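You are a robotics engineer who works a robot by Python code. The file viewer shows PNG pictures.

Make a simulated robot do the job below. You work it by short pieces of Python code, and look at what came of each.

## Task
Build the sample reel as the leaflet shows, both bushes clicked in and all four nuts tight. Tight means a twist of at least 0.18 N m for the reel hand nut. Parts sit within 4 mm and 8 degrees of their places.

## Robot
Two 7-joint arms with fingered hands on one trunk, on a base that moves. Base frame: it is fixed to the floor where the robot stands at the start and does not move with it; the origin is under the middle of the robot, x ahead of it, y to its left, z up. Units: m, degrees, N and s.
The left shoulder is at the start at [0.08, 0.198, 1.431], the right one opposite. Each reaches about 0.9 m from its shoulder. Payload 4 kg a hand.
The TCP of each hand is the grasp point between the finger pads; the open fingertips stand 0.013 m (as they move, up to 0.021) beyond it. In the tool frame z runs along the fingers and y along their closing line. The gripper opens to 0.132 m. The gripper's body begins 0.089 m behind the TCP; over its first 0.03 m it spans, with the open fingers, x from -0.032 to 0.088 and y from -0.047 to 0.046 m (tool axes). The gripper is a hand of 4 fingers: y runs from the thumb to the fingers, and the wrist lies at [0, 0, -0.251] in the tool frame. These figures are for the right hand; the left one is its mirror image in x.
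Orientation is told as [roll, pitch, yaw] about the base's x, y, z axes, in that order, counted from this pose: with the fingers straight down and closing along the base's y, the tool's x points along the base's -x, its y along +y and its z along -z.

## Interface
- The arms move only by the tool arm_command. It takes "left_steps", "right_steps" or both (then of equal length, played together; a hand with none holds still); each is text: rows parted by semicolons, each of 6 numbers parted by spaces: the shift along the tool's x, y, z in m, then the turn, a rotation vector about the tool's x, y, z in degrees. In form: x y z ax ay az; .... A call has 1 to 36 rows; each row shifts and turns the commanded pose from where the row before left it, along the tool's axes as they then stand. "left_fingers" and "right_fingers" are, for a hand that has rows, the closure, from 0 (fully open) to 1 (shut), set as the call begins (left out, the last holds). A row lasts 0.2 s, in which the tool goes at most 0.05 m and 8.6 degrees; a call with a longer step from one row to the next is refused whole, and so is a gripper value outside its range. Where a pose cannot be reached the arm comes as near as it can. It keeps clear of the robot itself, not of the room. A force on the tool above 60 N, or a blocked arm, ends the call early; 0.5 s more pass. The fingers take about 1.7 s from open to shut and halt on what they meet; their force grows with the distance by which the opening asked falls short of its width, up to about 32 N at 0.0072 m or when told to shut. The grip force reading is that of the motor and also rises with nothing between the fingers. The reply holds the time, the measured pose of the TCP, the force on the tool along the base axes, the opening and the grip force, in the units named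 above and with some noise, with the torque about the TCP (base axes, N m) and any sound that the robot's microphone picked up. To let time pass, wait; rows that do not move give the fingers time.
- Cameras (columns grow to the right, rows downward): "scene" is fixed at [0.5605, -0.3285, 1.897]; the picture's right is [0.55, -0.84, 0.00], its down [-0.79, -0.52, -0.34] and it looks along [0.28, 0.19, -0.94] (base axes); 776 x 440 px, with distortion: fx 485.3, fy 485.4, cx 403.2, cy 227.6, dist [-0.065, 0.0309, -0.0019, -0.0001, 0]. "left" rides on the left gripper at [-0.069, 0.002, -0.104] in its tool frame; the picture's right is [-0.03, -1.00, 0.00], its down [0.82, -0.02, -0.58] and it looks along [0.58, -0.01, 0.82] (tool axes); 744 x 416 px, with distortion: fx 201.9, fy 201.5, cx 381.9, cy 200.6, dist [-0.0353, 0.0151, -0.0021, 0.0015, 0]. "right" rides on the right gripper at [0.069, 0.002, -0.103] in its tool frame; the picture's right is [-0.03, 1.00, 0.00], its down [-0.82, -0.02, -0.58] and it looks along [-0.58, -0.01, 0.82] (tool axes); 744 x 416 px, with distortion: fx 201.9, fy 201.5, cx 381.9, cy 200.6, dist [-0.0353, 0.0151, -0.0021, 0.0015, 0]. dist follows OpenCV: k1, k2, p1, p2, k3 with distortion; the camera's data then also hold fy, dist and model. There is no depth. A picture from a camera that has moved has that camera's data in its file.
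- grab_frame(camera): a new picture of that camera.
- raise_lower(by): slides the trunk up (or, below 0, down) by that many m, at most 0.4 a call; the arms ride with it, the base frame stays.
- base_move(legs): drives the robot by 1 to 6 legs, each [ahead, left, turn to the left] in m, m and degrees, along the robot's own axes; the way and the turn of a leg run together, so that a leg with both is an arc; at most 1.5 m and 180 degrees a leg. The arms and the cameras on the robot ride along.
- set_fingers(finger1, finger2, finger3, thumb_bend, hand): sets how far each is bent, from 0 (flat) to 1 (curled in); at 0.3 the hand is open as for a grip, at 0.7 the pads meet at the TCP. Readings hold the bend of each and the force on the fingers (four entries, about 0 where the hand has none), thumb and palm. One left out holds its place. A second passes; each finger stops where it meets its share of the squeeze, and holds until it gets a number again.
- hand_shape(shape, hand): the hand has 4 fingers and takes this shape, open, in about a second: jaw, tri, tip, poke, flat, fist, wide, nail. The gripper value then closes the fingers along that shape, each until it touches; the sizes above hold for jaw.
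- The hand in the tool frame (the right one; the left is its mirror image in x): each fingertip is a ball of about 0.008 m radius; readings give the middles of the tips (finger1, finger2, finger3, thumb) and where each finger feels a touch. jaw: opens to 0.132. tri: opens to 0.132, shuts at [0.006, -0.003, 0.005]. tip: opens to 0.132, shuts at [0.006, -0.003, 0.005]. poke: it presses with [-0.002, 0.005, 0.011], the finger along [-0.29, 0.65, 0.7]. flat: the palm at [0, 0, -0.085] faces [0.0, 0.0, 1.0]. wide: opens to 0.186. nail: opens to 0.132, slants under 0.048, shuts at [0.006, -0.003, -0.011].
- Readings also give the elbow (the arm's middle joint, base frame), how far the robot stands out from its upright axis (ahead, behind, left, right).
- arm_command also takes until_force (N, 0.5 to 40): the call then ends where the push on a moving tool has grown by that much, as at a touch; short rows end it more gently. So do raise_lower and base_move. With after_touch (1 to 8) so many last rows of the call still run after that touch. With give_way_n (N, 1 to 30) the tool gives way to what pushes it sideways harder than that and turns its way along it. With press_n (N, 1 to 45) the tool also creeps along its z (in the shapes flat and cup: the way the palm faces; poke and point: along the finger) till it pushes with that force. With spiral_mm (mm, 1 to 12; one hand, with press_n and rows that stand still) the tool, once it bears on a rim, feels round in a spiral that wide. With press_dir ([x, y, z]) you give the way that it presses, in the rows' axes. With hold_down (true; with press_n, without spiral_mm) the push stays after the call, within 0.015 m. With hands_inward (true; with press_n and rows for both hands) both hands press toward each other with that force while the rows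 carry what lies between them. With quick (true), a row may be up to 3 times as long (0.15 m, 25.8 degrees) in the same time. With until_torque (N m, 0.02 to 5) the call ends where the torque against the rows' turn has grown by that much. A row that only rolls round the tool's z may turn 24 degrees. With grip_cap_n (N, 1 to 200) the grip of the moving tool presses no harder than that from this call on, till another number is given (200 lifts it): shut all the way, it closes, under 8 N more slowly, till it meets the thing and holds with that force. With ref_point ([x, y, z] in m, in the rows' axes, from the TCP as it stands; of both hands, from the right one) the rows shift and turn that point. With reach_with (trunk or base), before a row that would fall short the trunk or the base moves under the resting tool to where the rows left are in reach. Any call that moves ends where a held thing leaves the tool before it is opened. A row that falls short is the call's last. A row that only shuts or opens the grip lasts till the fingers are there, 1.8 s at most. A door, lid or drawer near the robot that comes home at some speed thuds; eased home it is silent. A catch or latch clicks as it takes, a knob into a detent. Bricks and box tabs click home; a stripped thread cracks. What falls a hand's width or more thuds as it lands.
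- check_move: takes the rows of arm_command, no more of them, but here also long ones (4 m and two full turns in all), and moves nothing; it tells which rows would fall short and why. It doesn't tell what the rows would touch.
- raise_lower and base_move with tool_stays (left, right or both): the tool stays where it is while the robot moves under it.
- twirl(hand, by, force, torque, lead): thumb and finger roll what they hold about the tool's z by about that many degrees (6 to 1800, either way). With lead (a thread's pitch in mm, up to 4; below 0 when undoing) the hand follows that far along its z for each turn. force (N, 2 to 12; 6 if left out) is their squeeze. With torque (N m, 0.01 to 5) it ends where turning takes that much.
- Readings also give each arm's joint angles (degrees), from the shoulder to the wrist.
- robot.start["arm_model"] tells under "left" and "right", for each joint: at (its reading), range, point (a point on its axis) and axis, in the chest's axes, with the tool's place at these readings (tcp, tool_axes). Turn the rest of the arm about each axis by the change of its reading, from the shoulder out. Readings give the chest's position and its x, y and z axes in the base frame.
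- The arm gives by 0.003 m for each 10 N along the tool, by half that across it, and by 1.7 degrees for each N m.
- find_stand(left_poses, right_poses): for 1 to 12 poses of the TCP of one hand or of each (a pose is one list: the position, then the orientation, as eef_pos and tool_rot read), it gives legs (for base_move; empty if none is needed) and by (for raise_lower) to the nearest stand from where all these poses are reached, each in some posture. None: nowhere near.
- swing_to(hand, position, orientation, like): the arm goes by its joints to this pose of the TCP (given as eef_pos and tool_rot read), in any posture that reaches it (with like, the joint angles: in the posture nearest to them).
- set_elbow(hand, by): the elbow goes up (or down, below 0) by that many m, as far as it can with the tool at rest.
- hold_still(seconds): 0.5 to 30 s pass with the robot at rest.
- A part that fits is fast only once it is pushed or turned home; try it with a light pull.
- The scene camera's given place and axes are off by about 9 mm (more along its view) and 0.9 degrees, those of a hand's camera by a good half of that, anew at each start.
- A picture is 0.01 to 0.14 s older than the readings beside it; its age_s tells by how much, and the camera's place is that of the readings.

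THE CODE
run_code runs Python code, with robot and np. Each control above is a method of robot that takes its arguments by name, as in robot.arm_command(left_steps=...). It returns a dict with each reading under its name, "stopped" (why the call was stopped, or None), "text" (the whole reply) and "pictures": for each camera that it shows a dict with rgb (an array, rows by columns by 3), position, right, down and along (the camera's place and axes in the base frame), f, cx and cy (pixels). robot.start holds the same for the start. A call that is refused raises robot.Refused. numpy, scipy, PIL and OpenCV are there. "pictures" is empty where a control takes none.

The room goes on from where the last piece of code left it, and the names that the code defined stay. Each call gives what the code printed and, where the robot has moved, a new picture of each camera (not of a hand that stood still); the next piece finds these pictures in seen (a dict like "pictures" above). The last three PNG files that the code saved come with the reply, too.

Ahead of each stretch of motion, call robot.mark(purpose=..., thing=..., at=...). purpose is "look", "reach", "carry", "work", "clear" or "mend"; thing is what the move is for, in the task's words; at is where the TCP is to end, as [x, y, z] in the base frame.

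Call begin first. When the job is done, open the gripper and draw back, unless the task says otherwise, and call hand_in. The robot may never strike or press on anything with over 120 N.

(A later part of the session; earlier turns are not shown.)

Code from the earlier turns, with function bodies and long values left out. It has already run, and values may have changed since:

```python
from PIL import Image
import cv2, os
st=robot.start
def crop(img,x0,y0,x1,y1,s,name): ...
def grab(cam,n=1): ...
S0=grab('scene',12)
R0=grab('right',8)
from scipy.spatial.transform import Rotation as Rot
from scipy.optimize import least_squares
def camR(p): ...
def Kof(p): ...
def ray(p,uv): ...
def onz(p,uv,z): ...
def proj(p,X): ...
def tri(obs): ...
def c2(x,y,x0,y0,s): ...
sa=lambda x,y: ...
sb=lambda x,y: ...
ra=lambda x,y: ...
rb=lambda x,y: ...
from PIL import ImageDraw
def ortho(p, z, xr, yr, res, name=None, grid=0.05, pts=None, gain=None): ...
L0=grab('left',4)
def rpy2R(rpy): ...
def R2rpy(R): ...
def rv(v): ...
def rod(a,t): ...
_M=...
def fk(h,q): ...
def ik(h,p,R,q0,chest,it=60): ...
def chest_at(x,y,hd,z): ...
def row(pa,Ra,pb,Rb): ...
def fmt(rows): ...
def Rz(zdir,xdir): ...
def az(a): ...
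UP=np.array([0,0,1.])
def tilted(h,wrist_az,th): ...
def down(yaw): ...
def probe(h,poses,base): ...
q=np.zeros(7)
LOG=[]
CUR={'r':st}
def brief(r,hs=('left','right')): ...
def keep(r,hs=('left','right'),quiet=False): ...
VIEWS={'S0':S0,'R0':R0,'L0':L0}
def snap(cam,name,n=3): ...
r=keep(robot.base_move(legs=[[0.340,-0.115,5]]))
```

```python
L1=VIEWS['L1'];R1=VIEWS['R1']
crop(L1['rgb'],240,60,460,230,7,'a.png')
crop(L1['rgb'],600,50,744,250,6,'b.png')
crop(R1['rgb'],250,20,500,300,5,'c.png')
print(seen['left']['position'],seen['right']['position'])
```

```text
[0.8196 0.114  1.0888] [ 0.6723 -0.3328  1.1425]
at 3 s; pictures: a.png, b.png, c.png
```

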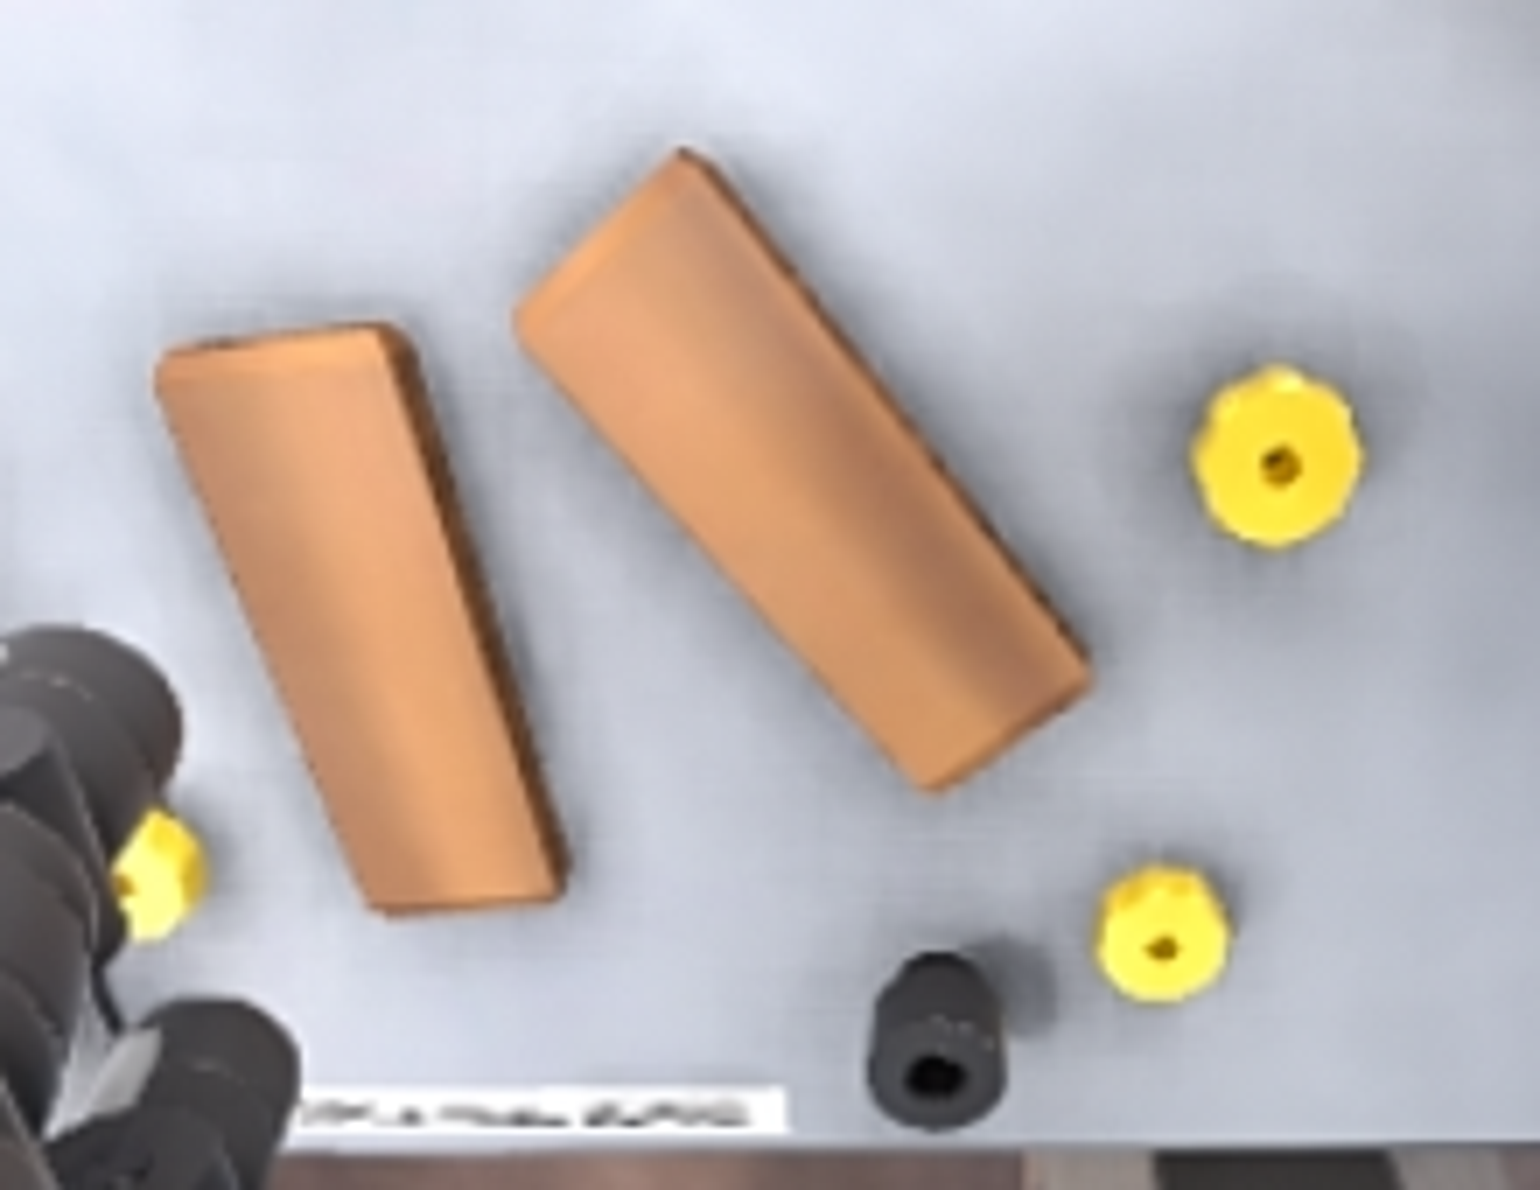

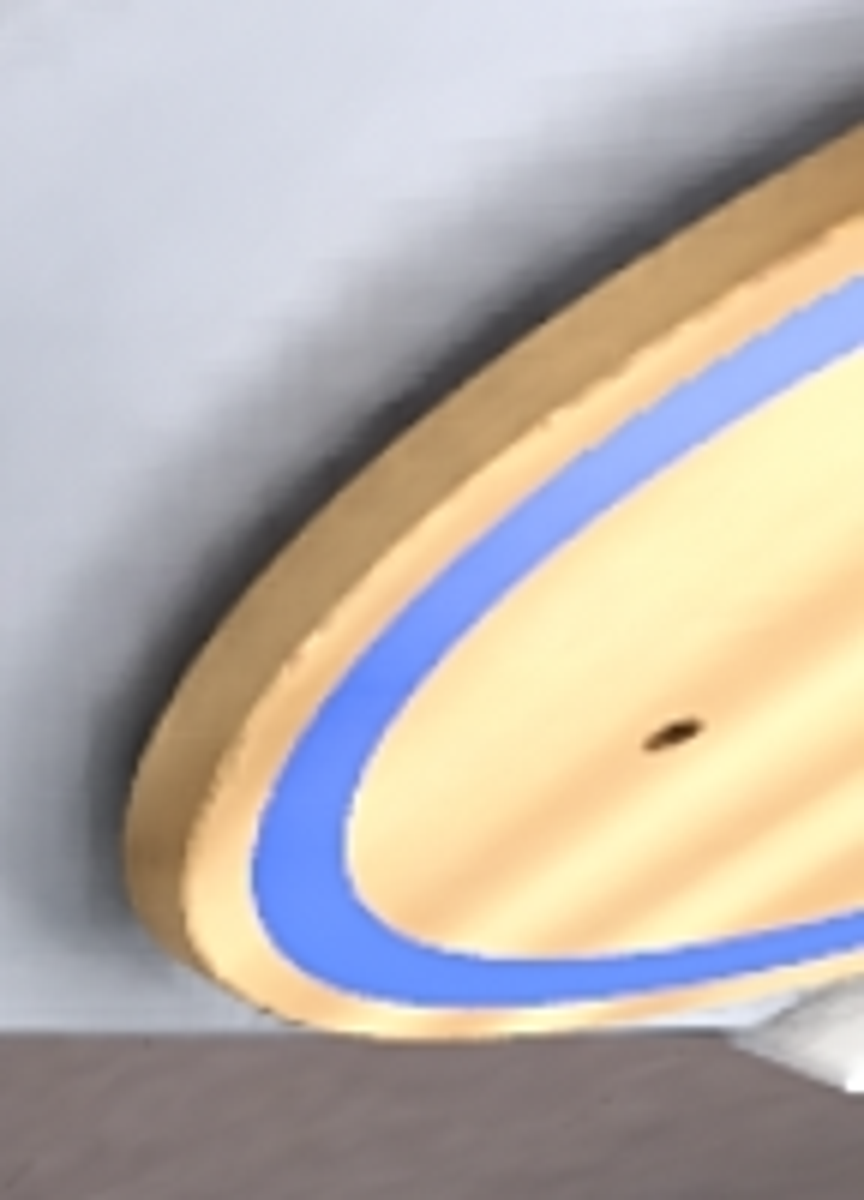

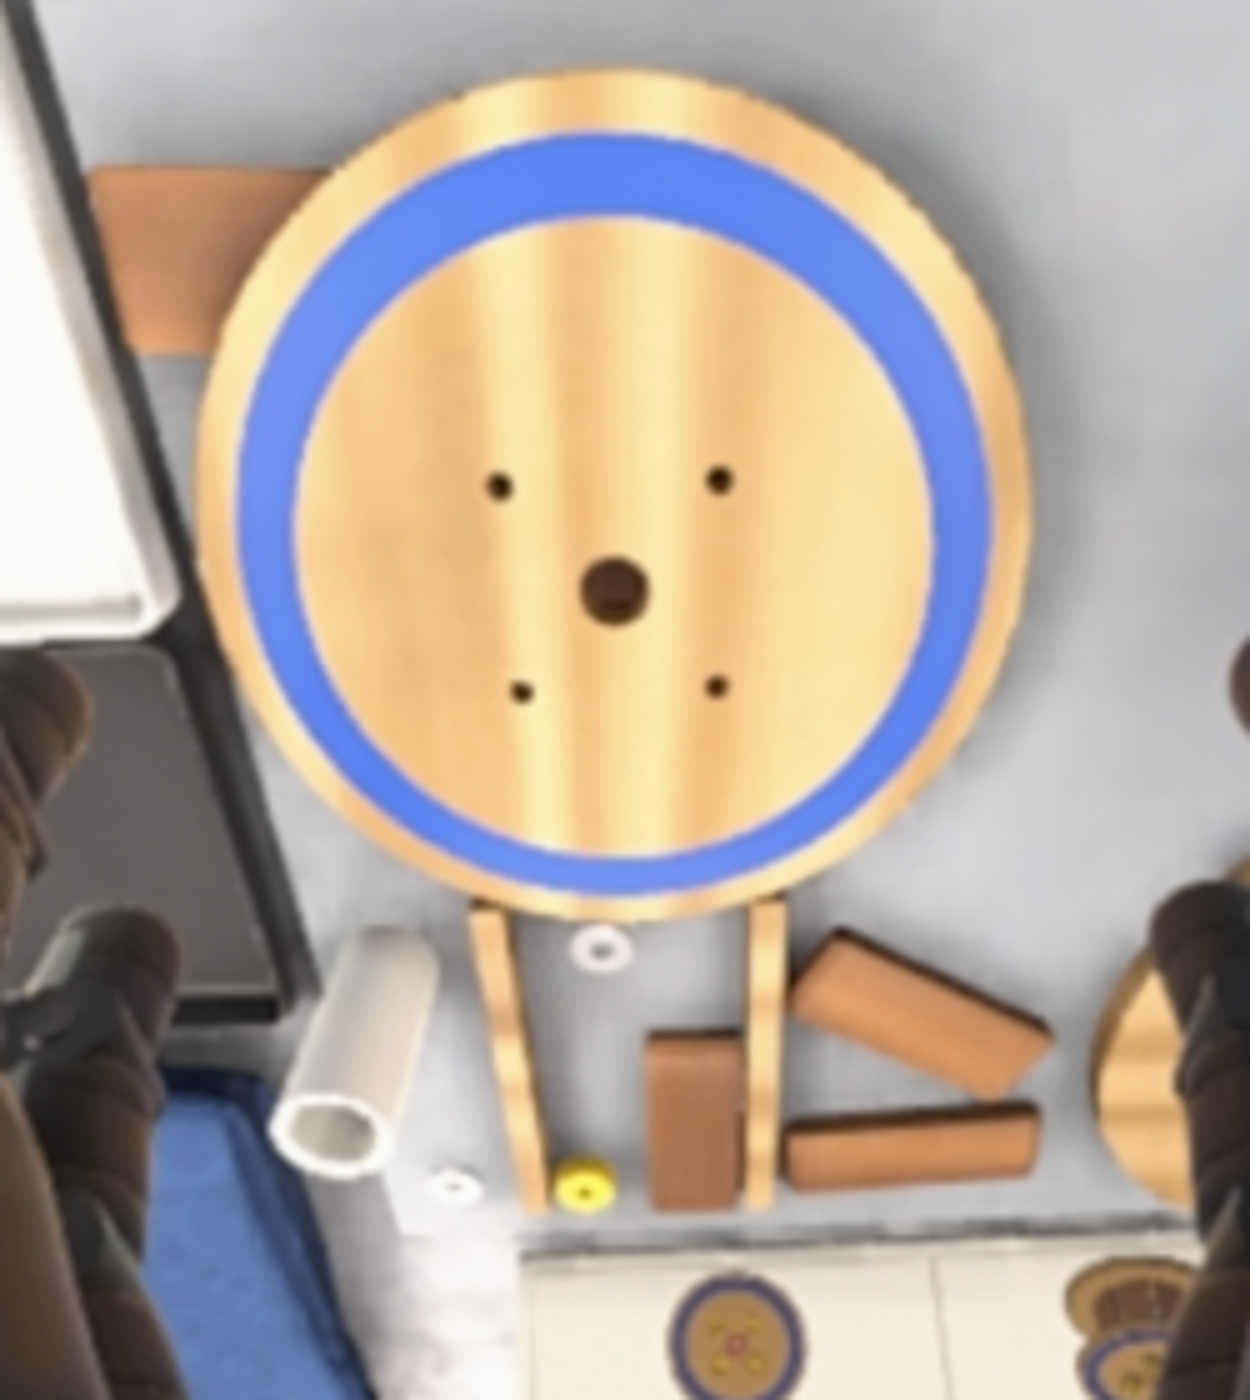

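```python
def blob(p,uv,r,ch=None,sign=-1,up=6,thr=0.5):
    uv=np.array(uv,float); img=p['rgb'].astype(np.float32); g=img.mean(2) if ch is None else img[...,ch]
    for it in range(2):
        n=int(np.ceil(r*1.6))*up; xs=(np.arange(-n,n+1)/up).astype(np.float32); X,Y=np.meshgrid(xs,xs)
        w=cv2.remap(np.ascontiguousarray(g),(X+uv[0]).astype(np.float32),(Y+uv[1]).astype(np.float32),cv2.INTER_CUBIC)*sign
        rr=np.hypot(X,Y); bg=np.median(w[(rr>r*1.2)&(rr<r*1.6)]); fg=np.percentile(w[rr<r*0.7],70)
        m=((w-bg)/(fg-bg)>thr)&(rr<r*1.5)
        nl,lab=cv2.connectedComponents(m.astype(np.uint8)); k=np.bincount(lab[m&(rr<r)]).argmax(); m=lab==k
        uv=uv+[X[m].mean(),Y[m].mean()]
    return uv
OBS={}
def ob(v,name,uv,r=None,s=0.5,**k):
    uv=np.array(uv,float)
    if r: 
        u2=blob(VIEWS[v],uv,r,**k)
        if np.linalg.norm(u2-uv)>max(1.5,0.6*r): print('shift',v,name,u2-uv)
        uv=u2
    OBS[(v,name)]=(uv,s)
la=lambda x,y:c2(x,y,240,60,7); lb=lambda x,y:c2(x,y,600,50,6); rc=lambda x,y:c2(x,y,250,20,5)
for nm,a,b,c,r in [('topc',sb(405,744),ra(559,452),rc(615,591),1),('h1',sb(374,653),ra(640,486),rc(717,686),0),('h2',sb(495,716),ra(505,494),rc(522,692),0),('h3',sb(436,837),ra(472,416),rc(500,486),0),('h4',sb(313,772),ra(618,407),rc(720,480),0)]:
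    ob('S0',nm,a,5 if r else 2.2,0.2,ch=0); ob('R0',nm,b,4 if r else 2,0.3,ch=1); ob('R1',nm,c,7 if r else 3,0.2,ch=0)
ob('L1','h4',lb(674,735),5,0.5,ch=0)
ob('S0','basec',sa(1008,478),None,0.4); ob('R0','basec',ra(1233,605),None,0.4)
ob('S0','tubetop',sb(790,506),None,0.4); ob('R0','tubetop',ra(405,773),None,0.7); ob('R1','tubetop',rc(333,1133),None,0.4)
ob('S0','nutL',sa(155,632),2,0.3,ch=1); ob('R0','nutL',rb(743,318),None,0.5); ob('R1','nutL',(718,59),None,3)
ob('S0','nutR',sb(715,251),2,0.3,ch=1); ob('R1','nutR',rc(585,1192),None,0.4)
ob('S0','nutA',sa(650,697),2,0.3,ch=1); ob('L1','nutA',la(1279,465),3.2,0.3,ch=1)
ob('S0','nutB',sa(515,863),2,0.3,ch=1); ob('L1','nutB',la(1162,947),2.6,0.3,ch=1)
ob('S0','dbush',sa(393,846),3,0.3); ob('L1','dbush',la(937,1073),4.5,0.3)
ob('S0','wM',sb(564,484),None,0.6); ob('R1','wM',rc(602,949),None,0.4)
ob('S0','wR',sb(835,305),None,0.6); ob('R1','wR',rc(455,1186),None,0.4)
crop(R1['rgb'],590,20,744,270,5,'a.png')
crop(L1['rgb'],400,0,680,90,5,'b.png')
```

```text
at 3 s; pictures: a.png, b.png
```

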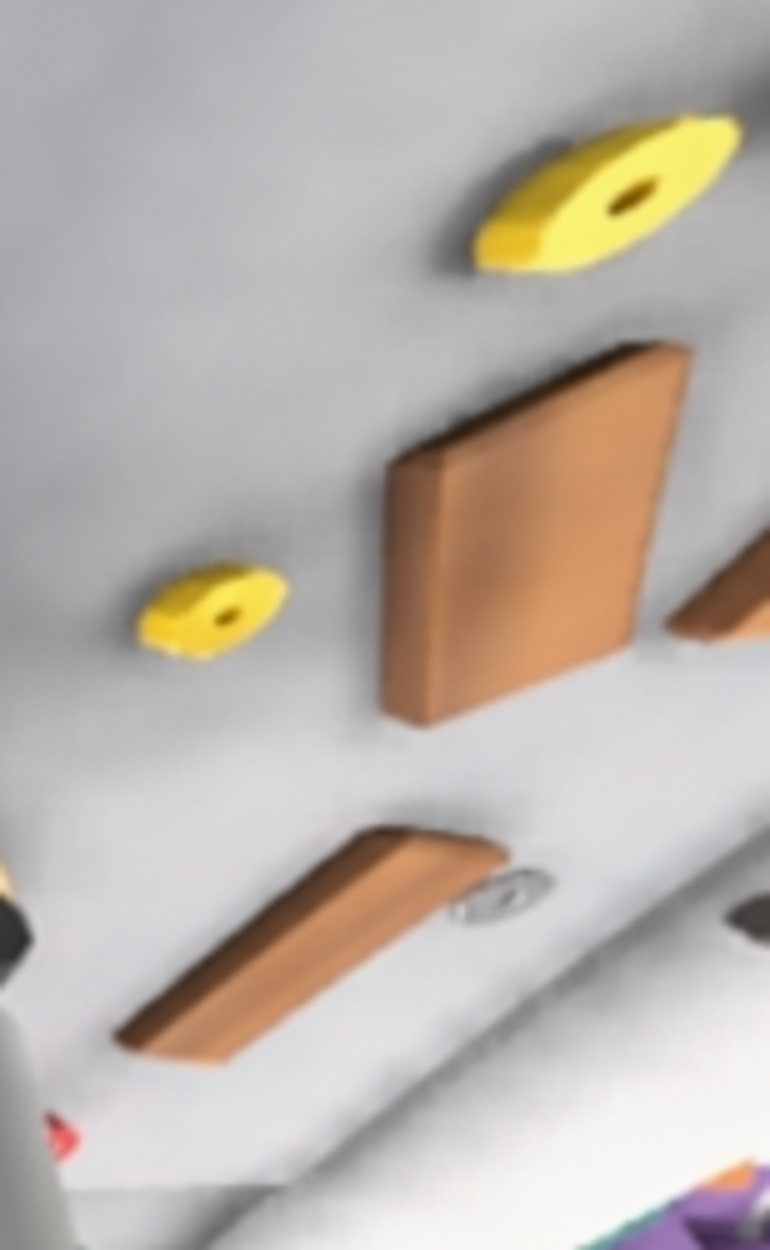

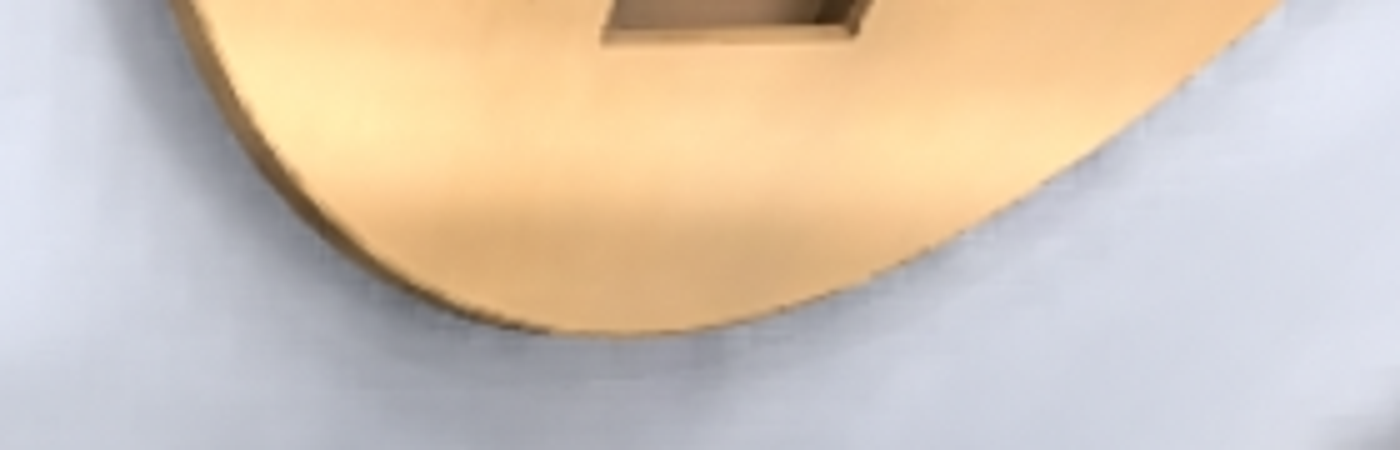

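```python
del OBS[('R1','nutL')]
ob('R1','nutB',c2(632,197,590,20,5),None,0.4); ob('R1','nutA',c2(228,616,590,20,5),None,0.4)
ob('R1','wL',c2(503,897,590,20,5),None,0.5); ob('S0','wL',sa(455,329),None,0.4)
def nomR(r,d,a): return camR({'right':np.array(r),'down':np.array(d),'along':np.array(a)})
# nominal mounts (tool frame); refined below from the readings
MN={'left':(np.array([-0.069,0.002,-0.104]),None),'right':(np.array([0.069,0.002,-0.103]),None)}
for h,vs in (('left',['L0','L1']),('right',['R0','R1'])):
    Rs=[rpy2R(rd[h+'_tool_rot']).T@camR(VIEWS[v]) for v,rd in zip(vs,[st,LOG[0]])]
    MN[h]=(MN[h][0],Rot.from_matrix(Rs).mean().as_matrix()); print(h,MN[h][1])
L0['reading']=st;R0['reading']=st
def toolcam(h,p):
    q=dict(p); q['position']=MN[h][0]; R=MN[h][1]; q['right'],q['down'],q['along']=R[:,0],R[:,1],R[:,2]; return q
def sphere_outline(p,c,r,n=60):
    d=np.array(c)-p['position']; D=np.linalg.norm(d); d/=D; a=np.cross(d,[0.3,0.5,0.8]); a/=np.linalg.norm(a); b=np.cross(d,a)
    t=np.linspace(0,2*np.pi,n); rr=r*np.sqrt(1-(r/D)**2)
    return np.array(c)-d*r*r/D+rr*(np.outer(np.cos(t),a)+np.outer(np.sin(t),b))
def over(p,box,s,curves=(),pts=(),name=None,gamma=1.0,gain=None,rot=False):
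    x0,y0,x1,y1=[int(v) for v in box]; img=p['rgb'].astype(float)
    if gain: img=np.clip((img-gain[0])*255/(gain[1]-gain[0]),0,255)
    img=255*(img/255)**gamma
    im=Image.fromarray(img.astype(np.uint8)).crop((x0,y0,x1,y1)).resize((int((x1-x0)*s),int((y1-y0)*s)),Image.BICUBIC); d=ImageDraw.Draw(im)
    f=lambda uv:((uv[0]-x0+.5)*s-.5,(uv[1]-y0+.5)*s-.5)
    for c in curves: d.line([f(u) for u in proj(p,np.array(c))],fill=(0,255,0))
    for X in pts:
        u=f(proj(p,np.array(X)) if len(X)==3 else X); d.line([u[0]-4,u[1],u[0]+4,u[1]],fill=(255,0,0)); d.line([u[0],u[1]-4,u[0],u[1]+4],fill=(255,0,0))
    if name: im.save(name)
    return im
def hcat(ims,name,vert=False):
    if vert:
        W=max(i.width for i in ims);H=sum(i.height for i in ims)
    else:
        W=sum(i.width for i in ims);H=max(i.height for i in ims)
    o=Image.new('RGB',(W,H)); k=0
    for i in ims:
        o.paste(i,(0,k) if vert else (k,0)); k+=i.height if vert else i.width
    if name: o.save(name)
    return o
for h,v,nm in (('left','L1','a.png'),('right','R1','b.png')):
    q=toolcam(h,VIEWS[v]); tips=LOG[0][h+'_fingertips']; cs=[sphere_outline(q,t,0.008) for t in tips]
    hcat([over(q,(210,135,300,240),8,cs,tips,gamma=0.6),over(q,(465,135,555,240),8,cs,tips,gamma=0.6)],nm)
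```

```text
left [[-0.0236  0.8155  0.5783]
 [-0.9997 -0.0193 -0.0137]
 [-0.     -0.5785  0.8157]]
right [[-0.0251 -0.8169 -0.5763]
 [ 0.9997 -0.0206 -0.0143]
 [-0.0002 -0.5764  0.8171]]
at 3 s; pictures: a.png, b.png
```

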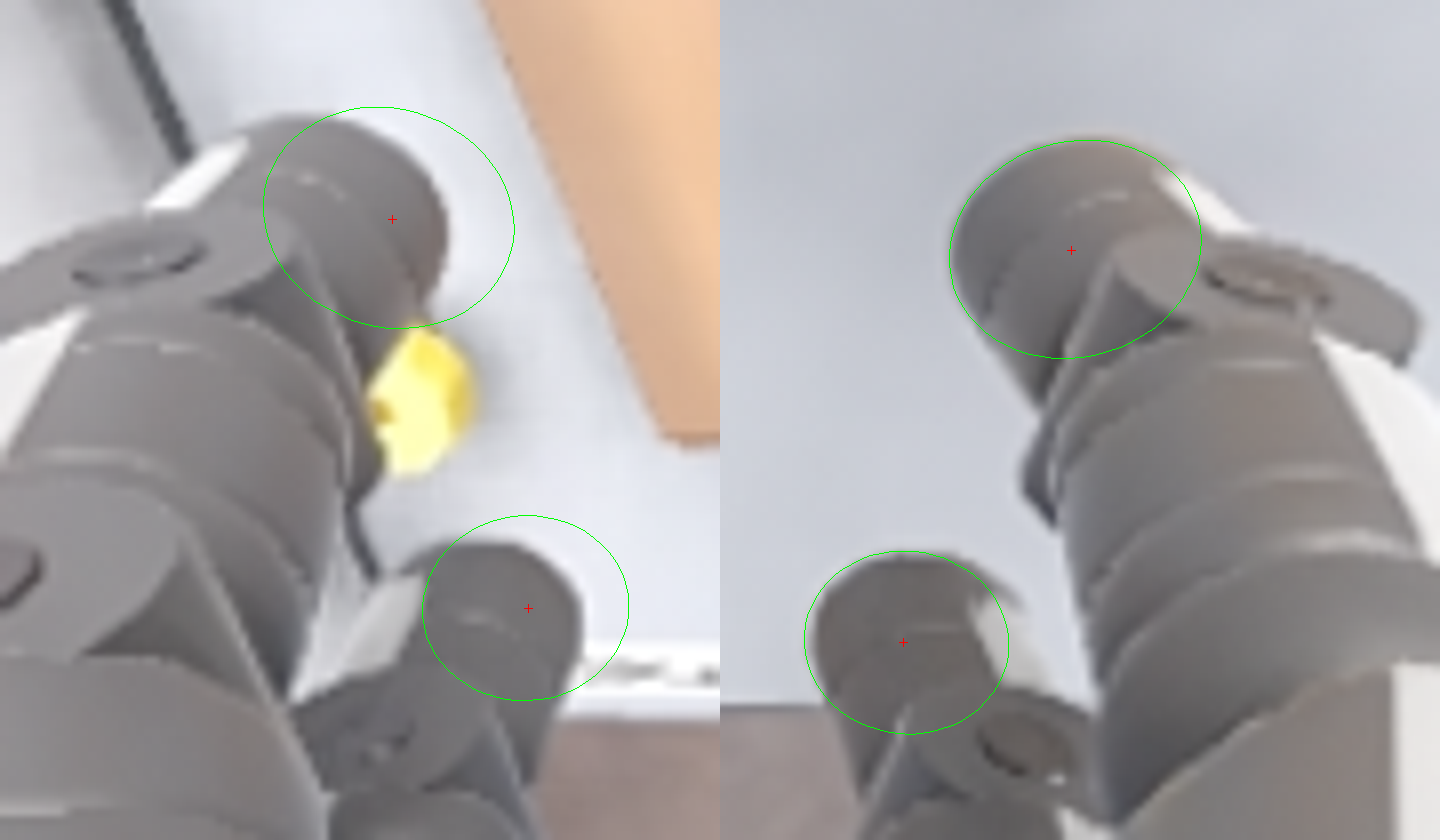

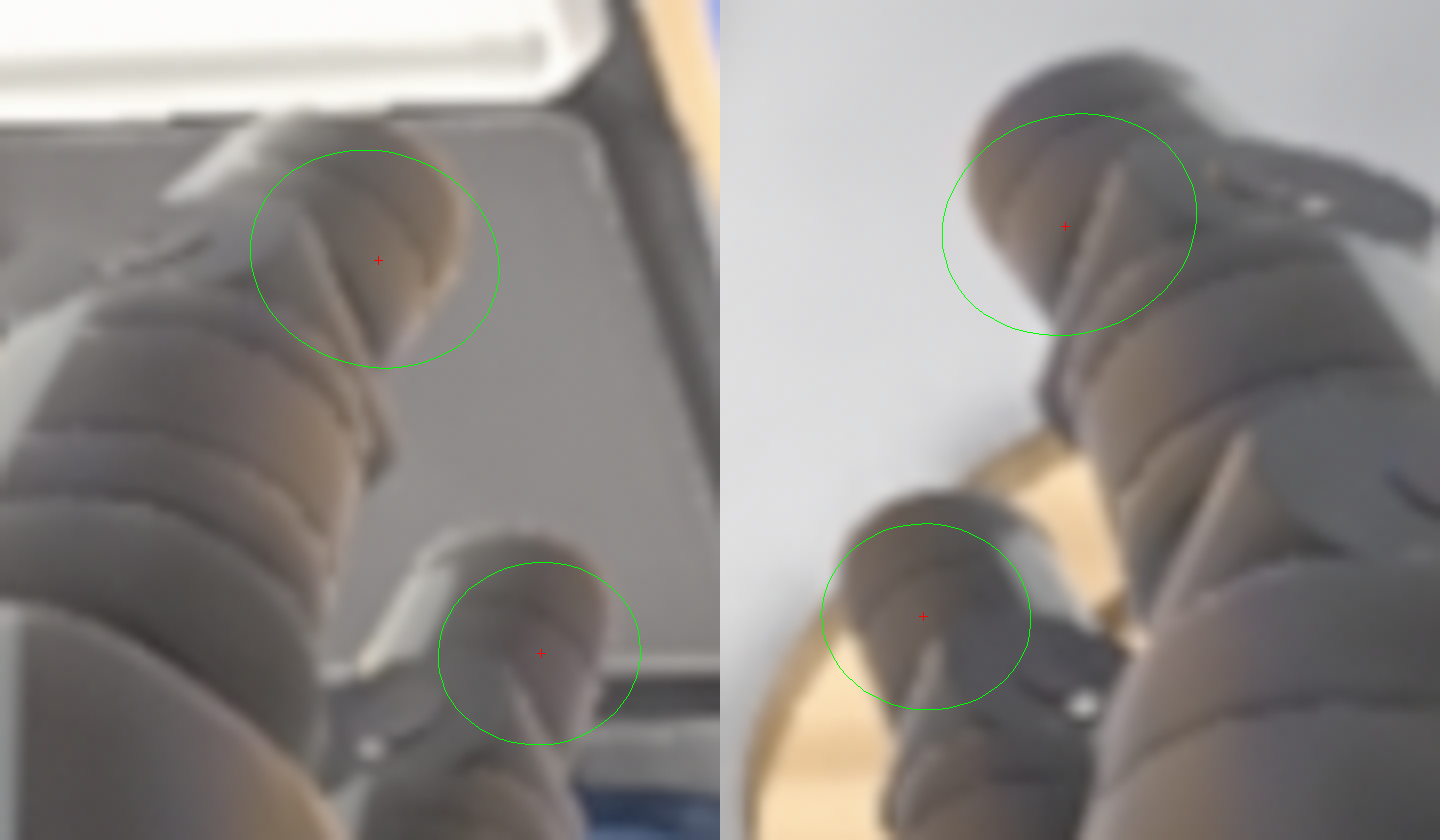

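```python
def edge(p,uv,nrm,half=2.5,sign=0,g=None):
    if g is None: g=p['rgb'].astype(np.float32).mean(2)
    t=np.arange(-half-1,half+1.01,0.125); nrm=np.array(nrm,float)/np.linalg.norm(nrm); tg=np.array([-nrm[1],nrm[0]])
    P=np.array(uv)+t[None,:,None]*nrm+np.array([-0.7,0,0.7])[:,None,None]*tg
    v=cv2.remap(np.ascontiguousarray(g,dtype=np.float32),P[...,0].astype(np.float32),P[...,1].astype(np.float32),cv2.INTER_CUBIC).mean(0)
    from scipy.ndimage import gaussian_filter1d as gf
    d=gf(v,4,order=1,mode='nearest')*8; d=np.abs(d) if sign==0 else d*sign
    k=8+np.argmax(d[8:-8]); w=np.clip(d[k-6:k+7]-0.6*d[k],0,None)
    return np.array(uv)+nrm*((t[k-6:k+7]*w).sum()/max(w.sum(),1e-9)),d[k]
TIPOBS=[]
def addtips(h,v,box,pts,tipguess):
    p=VIEWS[v]; q=toolcam(h,p); tips=np.array(p['reading'][h+'_fingertips']); 
    U=[c2(x,y,box[0],box[1],8) for x,y in pts]; cen=c2(*tipguess,box[0],box[1],8)
    k=np.argmin(np.linalg.norm(proj(q,tips)-cen,axis=1))
    for u in U:
        e,s=edge(p,u,u-cen,1.5); TIPOBS.append((h,v,tips[k],e))
b1=(210,135);b2=(465,135)
addtips('left','L1',b1,[(340,118),(380,135),(430,180),(447,230),(440,275)],(330,225))
addtips('left','L1',b1,[(480,541),(540,552),(572,585),(582,625)],(485,635))
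addtips('left','L1',b2,[(370,135),(310,148),(255,190),(232,250),(240,285)],(350,250))
addtips('left','L1',b2,[(205,550),(140,568),(100,605),(93,640)],(190,640))
addtips('right','R0',b1,[(370,118),(425,150),(455,195),(462,225)],(345,225))
addtips('right','R0',b1,[(510,534),(565,545),(598,575),(607,610)],(510,625))
addtips('right','R1',b2,[(395,50),(330,65),(270,115),(250,175)],(370,165))
addtips('right','R1',b2,[(215,490),(160,510),(125,550),(120,580)],(215,585))
CAL={c:np.zeros(6) for c in ('scene','left','right')}; DV={}; PTS={}
def corr(p,d=None,dv=None):
    d=CAL[p['cam']] if d is None else d
    if dv is not None: d=d+dv
    R=camR(p); q=dict(p); q['position']=p['position']+R@d[:3]; R2=R@Rot.from_rotvec(d[3:]).as_matrix()
    q['right'],q['down'],q['along']=R2[:,0],R2[:,1],R2[:,2]; return q
SAMEZ=[['topc','h1','h2','h3','h4'],['nutA','nutB','nutL','nutR'],['wM','wR','wL']]
EXTRA=[]
def BA(verbose=True,sv=(0.0004,0.0008),tipw=0.0005):
    from collections import Counter
    cnt=Counter(n for v,n in OBS); names=[n for n in cnt if cnt[n]>=2]; vs=sorted({v for v,n in OBS if VIEWS[v]['cam']!='scene'})
    X0=[PTS[n] if n in PTS else tri([(corr(VIEWS[v]),OBS[(v,m)][0]) for v,m in OBS if m==n])[0] for n in names]
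    cams=['scene','left','right']; byv={}
    for (v,n),(uv,s) in OBS.items():
        if n in names: byv.setdefault(v,[]).append((names.index(n),uv,s,n))
    x0=np.r_[np.concatenate([CAL[c] for c in cams]),0.008,np.zeros(6*len(vs)),np.ravel(X0)]
    tipr={h:[(ray(dict(VIEWS[v],right=np.eye(3)[0],down=np.eye(3)[1],along=np.eye(3)[2]),e)[0],t) for hh,v,t,e in TIPOBS if hh==h] for h in('left','right')}
    def f(x,split=False):
        C={c:x[6*i:6*i+6] for i,c in enumerate(cams)}; rt=x[18]; D=x[19:19+6*len(vs)].reshape(-1,6); X=x[19+6*len(vs):].reshape(-1,3); out=[];det={}
        for v,l in byv.items():
            q=corr(VIEWS[v],C[VIEWS[v]['cam']],D[vs.index(v)] if v in vs else None)
            e=proj(q,X[[a[0] for a in l]])-np.array([a[1] for a in l]); out.append((e/np.array([a[2] for a in l])[:,None]).ravel())
            if split: det[v]={a[3]:np.round(b,1).tolist() for a,b in zip(l,e)}
        for h in tipr:
            R=MN[h][1]; o=MN[h][0]+R@C[h][:3]; R=R@Rot.from_rotvec(C[h][3:]).as_matrix()
            d=np.array([a for a,b in tipr[h]])@R.T; t=np.array([b for a,b in tipr[h]])-o
            e=np.linalg.norm(np.cross(d,t),axis=1)-rt; out.append(e/tipw)
            if split: det['tip'+h]=np.round(e*1000,1)
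        out+=[C['scene']/np.r_[[0.006]*2,0.01,[0.011]*3],C['left']/np.r_[[0.003]*3,[0.006]*3],C['right']/np.r_[[0.003]*3,[0.006]*3],[(rt-0.008)/0.0003],(D/np.r_[[sv[0]]*3,[sv[1]]*3]).ravel()]
        for g in SAMEZ:
            z=np.array([X[names.index(n),2] for n in g if n in names]); out.append((z-z.mean())/0.0002)
        P={n:X[i] for i,n in enumerate(names)}
        for fn in EXTRA: out.append(np.ravel(fn(P)))
        return det if split else np.concatenate(out)
    s=least_squares(f,x0,x_scale=0.001,loss='soft_l1',f_scale=2); x=s.x
    for i,c in enumerate(cams): CAL[c]=x[6*i:6*i+6]
    for i,v in enumerate(vs): DV[v]=x[19+6*i:25+6*i]
    for i,n in enumerate(names): PTS[n]=x[19+6*len(vs):].reshape(-1,3)[i]
    sd=np.sqrt(np.diag(np.linalg.inv(s.jac.T@s.jac)))
    print('cost',s.cost,'n',len(s.fun),'rt',x[18])
    for i,c in enumerate(cams): print(c,CAL[c][:3]*1000,np.degrees(CAL[c][3:]),'sd',sd[6*i:6*i+3]*1000,np.degrees(sd[6*i+3:6*i+6]))
    if verbose:
        for i,n in enumerate(names): print(n,PTS[n],np.round(sd[19+6*len(vs):].reshape(-1,3)[i]*1000,1))
        for k,v in f(x,True).items(): print(k,v, (np.round(DV[k][:3]*1000,1),np.round(np.degrees(DV[k][3:]),2)) if k in DV else '')
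def V(v): return corr(VIEWS[v],dv=DV.get(v))
BA()
```

```text
cost 13.332089993921024 n 161 rt 0.007930568013499676
scene [-1.1722 -1.0242  1.0834] [-0.0744  0.1387  0.0223] sd [4.5022 4.9834 1.8234] [0.2705 0.2355 0.1266]
left [ 1.8365 -1.8654  4.3266] [-0.3972  0.0467  0.6151] sd [0.4566 0.7036 0.5676] [0.2822 0.1363 0.1193]
right [-0.3363  2.5997  4.0949] [-0.1946  0.3226  0.1167] sd [0.4011 0.4384 0.5554] [0.1351 0.1136 0.0986]
topc [ 0.7694 -0.3391  0.8585] [0.7 0.6 1.2]
h1 [ 0.7961 -0.3077  0.8585] [0.7 0.6 1.2]
h2 [ 0.8012 -0.3656  0.8585] [0.8 0.7 1.2]
h3 [ 0.743  -0.3706  0.8586] [0.7 0.6 1.2]
h4 [ 0.738  -0.3124  0.8585] [0.6 0.6 1.2]
basec [ 0.9396 -0.0189  0.8456] [1.7 1.2 2.4]
tubetop [ 0.9305 -0.4223  0.9189] [1.5 1.  1.7]
nutL [0.6544 0.2717 0.8463] [1.2 1.2 1.3]
nutR [ 1.0466 -0.3428  0.8463] [1.5 1.  1.3]
nutA [0.7572 0.0574 0.8463] [0.7 0.5 1.2]
nutB [0.66   0.0605 0.8463] [0.8 0.6 1.2]
dbush [0.635  0.1047 0.8625] [1.  0.6 1.5]
wM [ 0.9159 -0.3393  0.8339] [1.6 1.  2.1]
wR [ 1.0604 -0.4037  0.8339] [2.3 1.3 2.1]
wL [0.8602 0.2587 0.8339] [1.3 2.  2.1]
S0 {'topc': [-0.1, 0.0], 'h1': [0.0, -0.0], 'h2': [0.0, -0.1], 'h3': [-0.0, 0.0], 'h4': [-0.0, -0.0], 'basec': [0.1, 0.0], 'tubetop': [-0.0, -0.1], 'nutL': [-0.2, 0.0], 'nutR': [0.0, 0.1], 'nutA': [0.0, -0.1], 'nutB': [0.1, -0.0], 'dbush': [0.1, 0.0], 'wM': [0.2, -0.3], 'wR': [0.4, 0.0], 'wL': [-0.0, 0.2]} 
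R0 {'topc': [0.1, -0.0], 'h1': [0.0, 0.1], 'h2': [0.2, 0.0], 'h3': [0.2, -0.2], 'h4': [-0.0, -0.0], 'basec': [0.2, -0.0], 'tubetop': [-0.5, 0.0], 'nutL': [-0.3, 0.2]} (array([ 0.2, -0. ,  0.1]), array([ 0.01,  0.02, -0.  ]))
R1 {'topc': [-0.1, 0.1], 'h1': [0.0, -0.0], 'h2': [-0.1, -0.1], 'h3': [-0.0, 0.0], 'h4': [-0.0, 0.0], 'tubetop': [0.0, -0.0], 'nutR': [0.1, 0.2], 'wM': [0.0, -0.1], 'wR': [0.2, -0.1], 'nutB': [-0.1, -0.1], 'nutA': [-0.0, 0.0], 'wL': [0.1, 0.3]} (array([-0.4,  0.1,  0.1]), array([-0.01, -0.02, -0.  ]))
L1 {'h4': [0.0, 0.2], 'nutA': [0.0, 0.1], 'nutB': [-0.1, 0.0], 'dbush': [-0.0, 0.0]} (array([-0.1,  0.3,  0. ]), array([-0.01, -0.01,  0.01]))
tipleft [ 0.2  0.1  0.1 -0.1 -0.3 -0.3 -0.1  0.  -0.1 -0.5 -0.3  0.   0.3  0.3  0.2  0.1 -0.1 -0.3] 
tipright [-0.6 -0.3  0.2  0.3  0.1  0.2  0.   0.   0.3  0.2  0.2 -0.1 -0.3 -0.1  0.1  0.1]
at 3 s; pictures: none, as the robot has not moved
```

```python
def circ(c,r,z=None,n=72):
    t=np.linspace(0,2*np.pi,n); return np.c_[c[0]+r*np.cos(t),c[1]+r*np.sin(t),np.full(n,c[2] if z is None else z)]
def rect(c,a,L,W,z):
    u=az(a);v=az(a+90); c=np.array([c[0],c[1],z]); k=[c+u*L/2*s+v*W/2*t for s,t in((1,1),(1,-1),(-1,-1),(-1,1),(1,1))]
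    return np.vstack([np.linspace(k[i],k[i+1],8) for i in range(4)])
ZB=0.8305
b=PTS['dbush']; q=V('L1')
i1=over(q,(355,188,392,228),20,[circ(b,0.014),circ(b,0.006),circ(b,0.014,ZB+0.014),circ(b,0.009,ZB)],gamma=0.6)
i2=over(q,(355,188,392,228),20,[],gamma=0.5,gain=(20,160))
hcat([i1,i2],'a.png')
ortho(V('S0'),0.8465,(0.80,1.08),(-0.15,0.11),0.00025,'b.png',grid=0.02)
ortho(V('L1'),ZB+0.012,(0.60,0.86),(0.0,0.30),0.00025,'c.png',grid=0.02);
```

```text
at 3 s; pictures: a.png, b.png, c.png
```

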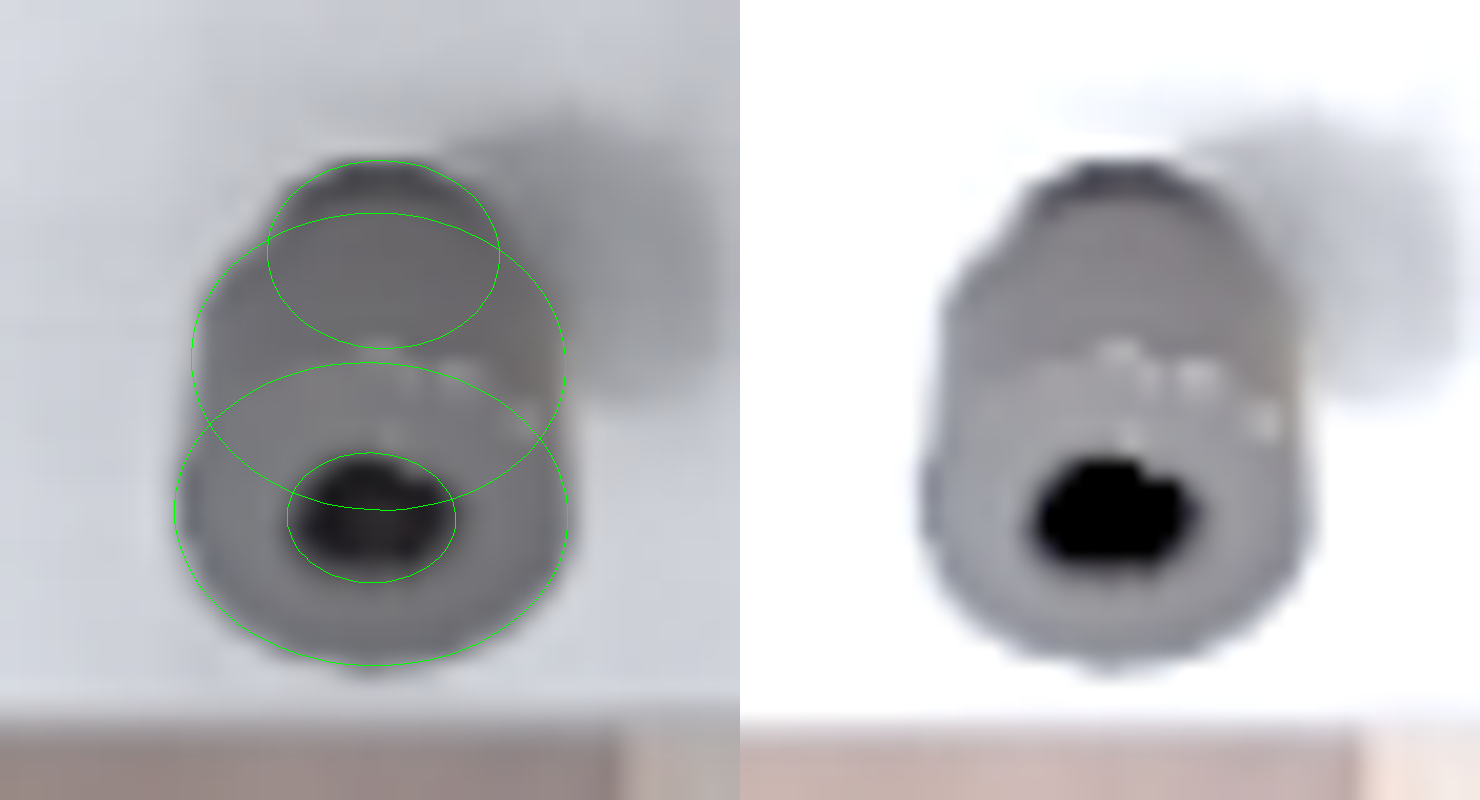

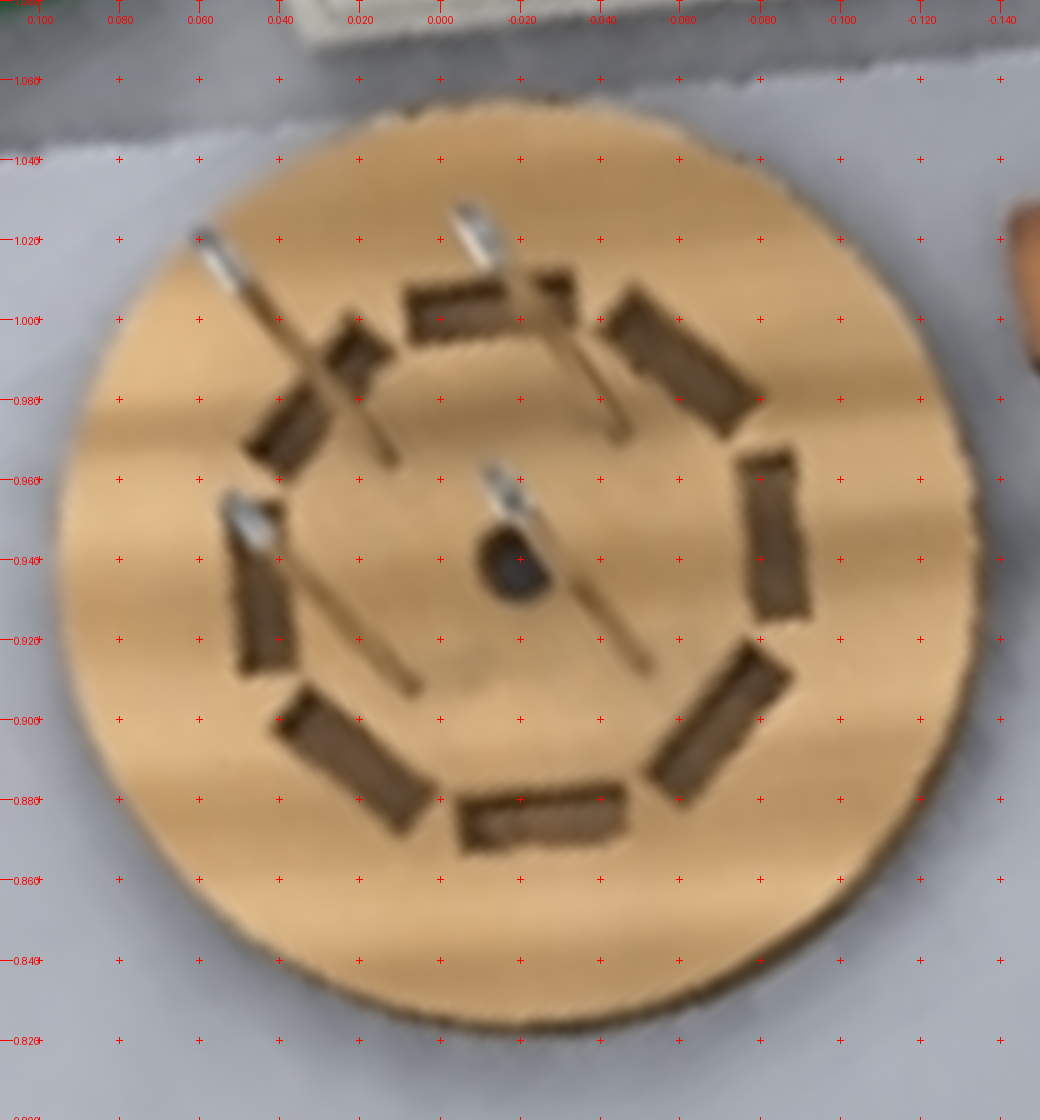

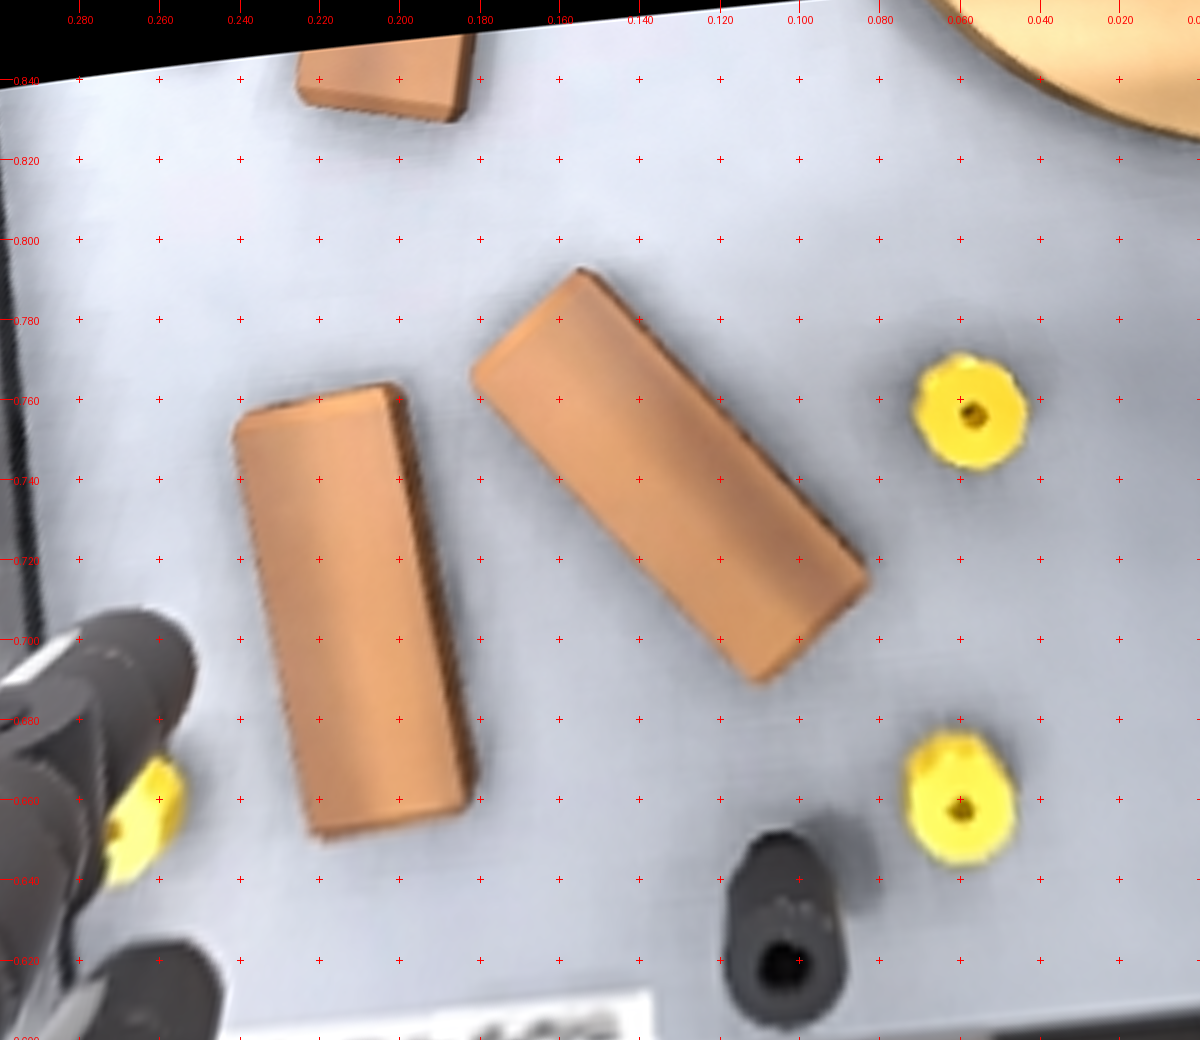

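```python
def chest(r=None):
    r=r or CUR['r']; return np.array(r['chest position']),np.array(r['chest axes']).T
def Q(h): return np.array(CUR['r'][h+'_joint angles'])
RC=np.array([0.9390,-0.0195]); RA=5.2; ZF=0.8465
qs={'right':np.array([0,-10,50,70,60,-140,0.]),'left':np.array([0,-10,50,70,60,-140,0.])}
def show(h,nm,p,R,q0=None):
    best=None
    for j7 in ([-120,0,120] if q0 is None else [None]):
        q=qs[h].copy() if q0 is None else np.array(q0,float)
        if j7 is not None: q[6]=j7
        q,e=ik(h,p,R,q,chest())
        if best is None or e<best[1]-1e-4: best=(q,e)
    q,e=best; P=fk(h,q)[2]@chest()[1].T+chest()[0]
    print(h,nm,np.round(q),'err %.0f'%(e*1000),'elbow',np.round(P[3],2),'wrist',np.round(P[5],2)); return q
for yaw in (-7,173,-90,90): show('left','S1 yaw %d'%yaw,(0.886,0.2,0.95),down(yaw))
for yaw in (0,90,180,-90): show('left','reel yaw %d'%yaw,(0.94,-0.02,1.05),down(yaw))
for yaw in (0,90,180,-90): show('right','reel yaw %d'%yaw,(0.94,-0.02,1.05),down(yaw))
for a in (230,250,270): show('right','bush %d'%a,(0.635,0.105,0.873),tilted('right',a,70))
show('right','bush in',(0.94,-0.02,0.875),tilted('right',230,70)); show('right','bush in',(0.94,-0.02,1.03),tilted('right',230,70))
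show('right','tube',(0.93,-0.422,0.91),down(0));
```

```text
left S1 yaw -7 [   7.    8.   49.   39.   40. -118.  111.] err 0 elbow [0.59 0.14 1.2 ] wrist [0.89 0.2  1.2 ]
left S1 yaw 173 [   7.   10.   42.   46.   42. -122.  -66.] err 0 elbow [0.59 0.14 1.19] wrist [0.89 0.2  1.2 ]
left S1 yaw -90 [   7.    7.   53.   34.   39. -116.   27.] err 0 elbow [0.59 0.14 1.21] wrist [0.89 0.2  1.2 ]
left S1 yaw 90 [   7.   15.   29.   58.   46. -128. -146.] err 0 elbow [0.59 0.14 1.17] wrist [0.89 0.2  1.2 ]
left reel yaw 0 [ -18.   25.   55.   20.   43. -124.  146.] err 0 elbow [0.64 0.05 1.28] wrist [ 0.94 -0.02  1.3 ]
left reel yaw 90 [ -18.   28.   36.   43.   52. -137. -116.] err 0 elbow [0.65 0.05 1.24] wrist [ 0.94 -0.02  1.3 ]
left reel yaw 180 [ -18.   25.   49.   29.   46. -129.  -31.] err 0 elbow [0.64 0.05 1.27] wrist [ 0.94 -0.02  1.3 ]
left reel yaw -90 [ -18.   25.   57.   16.   42. -122.   55.] err 0 elbow [0.64 0.05 1.29] wrist [ 0.94 -0.02  1.3 ]
right reel yaw 0 [ -24.   34.   43.   23.   43. -123.  -19.] err 0 elbow [ 0.67 -0.17  1.29] wrist [ 0.94 -0.02  1.3 ]
right reel yaw 90 [ -24.   36.   32.   36.   47. -131. -104.] err 0 elbow [ 0.67 -0.17  1.26] wrist [ 0.94 -0.02  1.3 ]
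right reel yaw 180 [ -24.   34.   48.   15.   40. -119.  159.] err 0 elbow [ 0.67 -0.17  1.3 ] wrist [ 0.94 -0.02  1.3 ]
right reel yaw -90 [ -24.   34.   40.   27.   44. -126.   73.] err 0 elbow [ 0.67 -0.17  1.28] wrist [ 0.94 -0.02  1.3 ]
right bush 230 [ -73.  -14.   -2.   86.  -77.  -31. -167.] err 0 elbow [ 0.43 -0.34  1.1 ] wrist [ 0.48 -0.08  0.96]
right bush 250 [-52. -22.  11.  80.  97. -15.  -5.] err 0 elbow [ 0.4  -0.34  1.1 ] wrist [ 0.55 -0.12  0.96]
right bush 270 [-34. -22.  26.  62.  98. -55.   1.] err 0 elbow [ 0.43 -0.3   1.11] wrist [ 0.64 -0.13  0.96]
right bush in [-10.   4.  13.  50.  98. -38.  -2.] err 0 elbow [ 0.53 -0.27  1.11] wrist [ 0.79 -0.2   0.96]
right bush in [ -10.   15.  -23.  108. -145.   54. -156.] err 0 elbow [ 0.49 -0.28  1.1 ] wrist [ 0.79 -0.2   1.12]
right tube [  20.   18.   32.   42.   36. -111.  -68.] err 0 elbow [ 0.63 -0.34  1.19] wrist [ 0.93 -0.42  1.16]
at 3 s; pictures: none, as the robot has not moved
```

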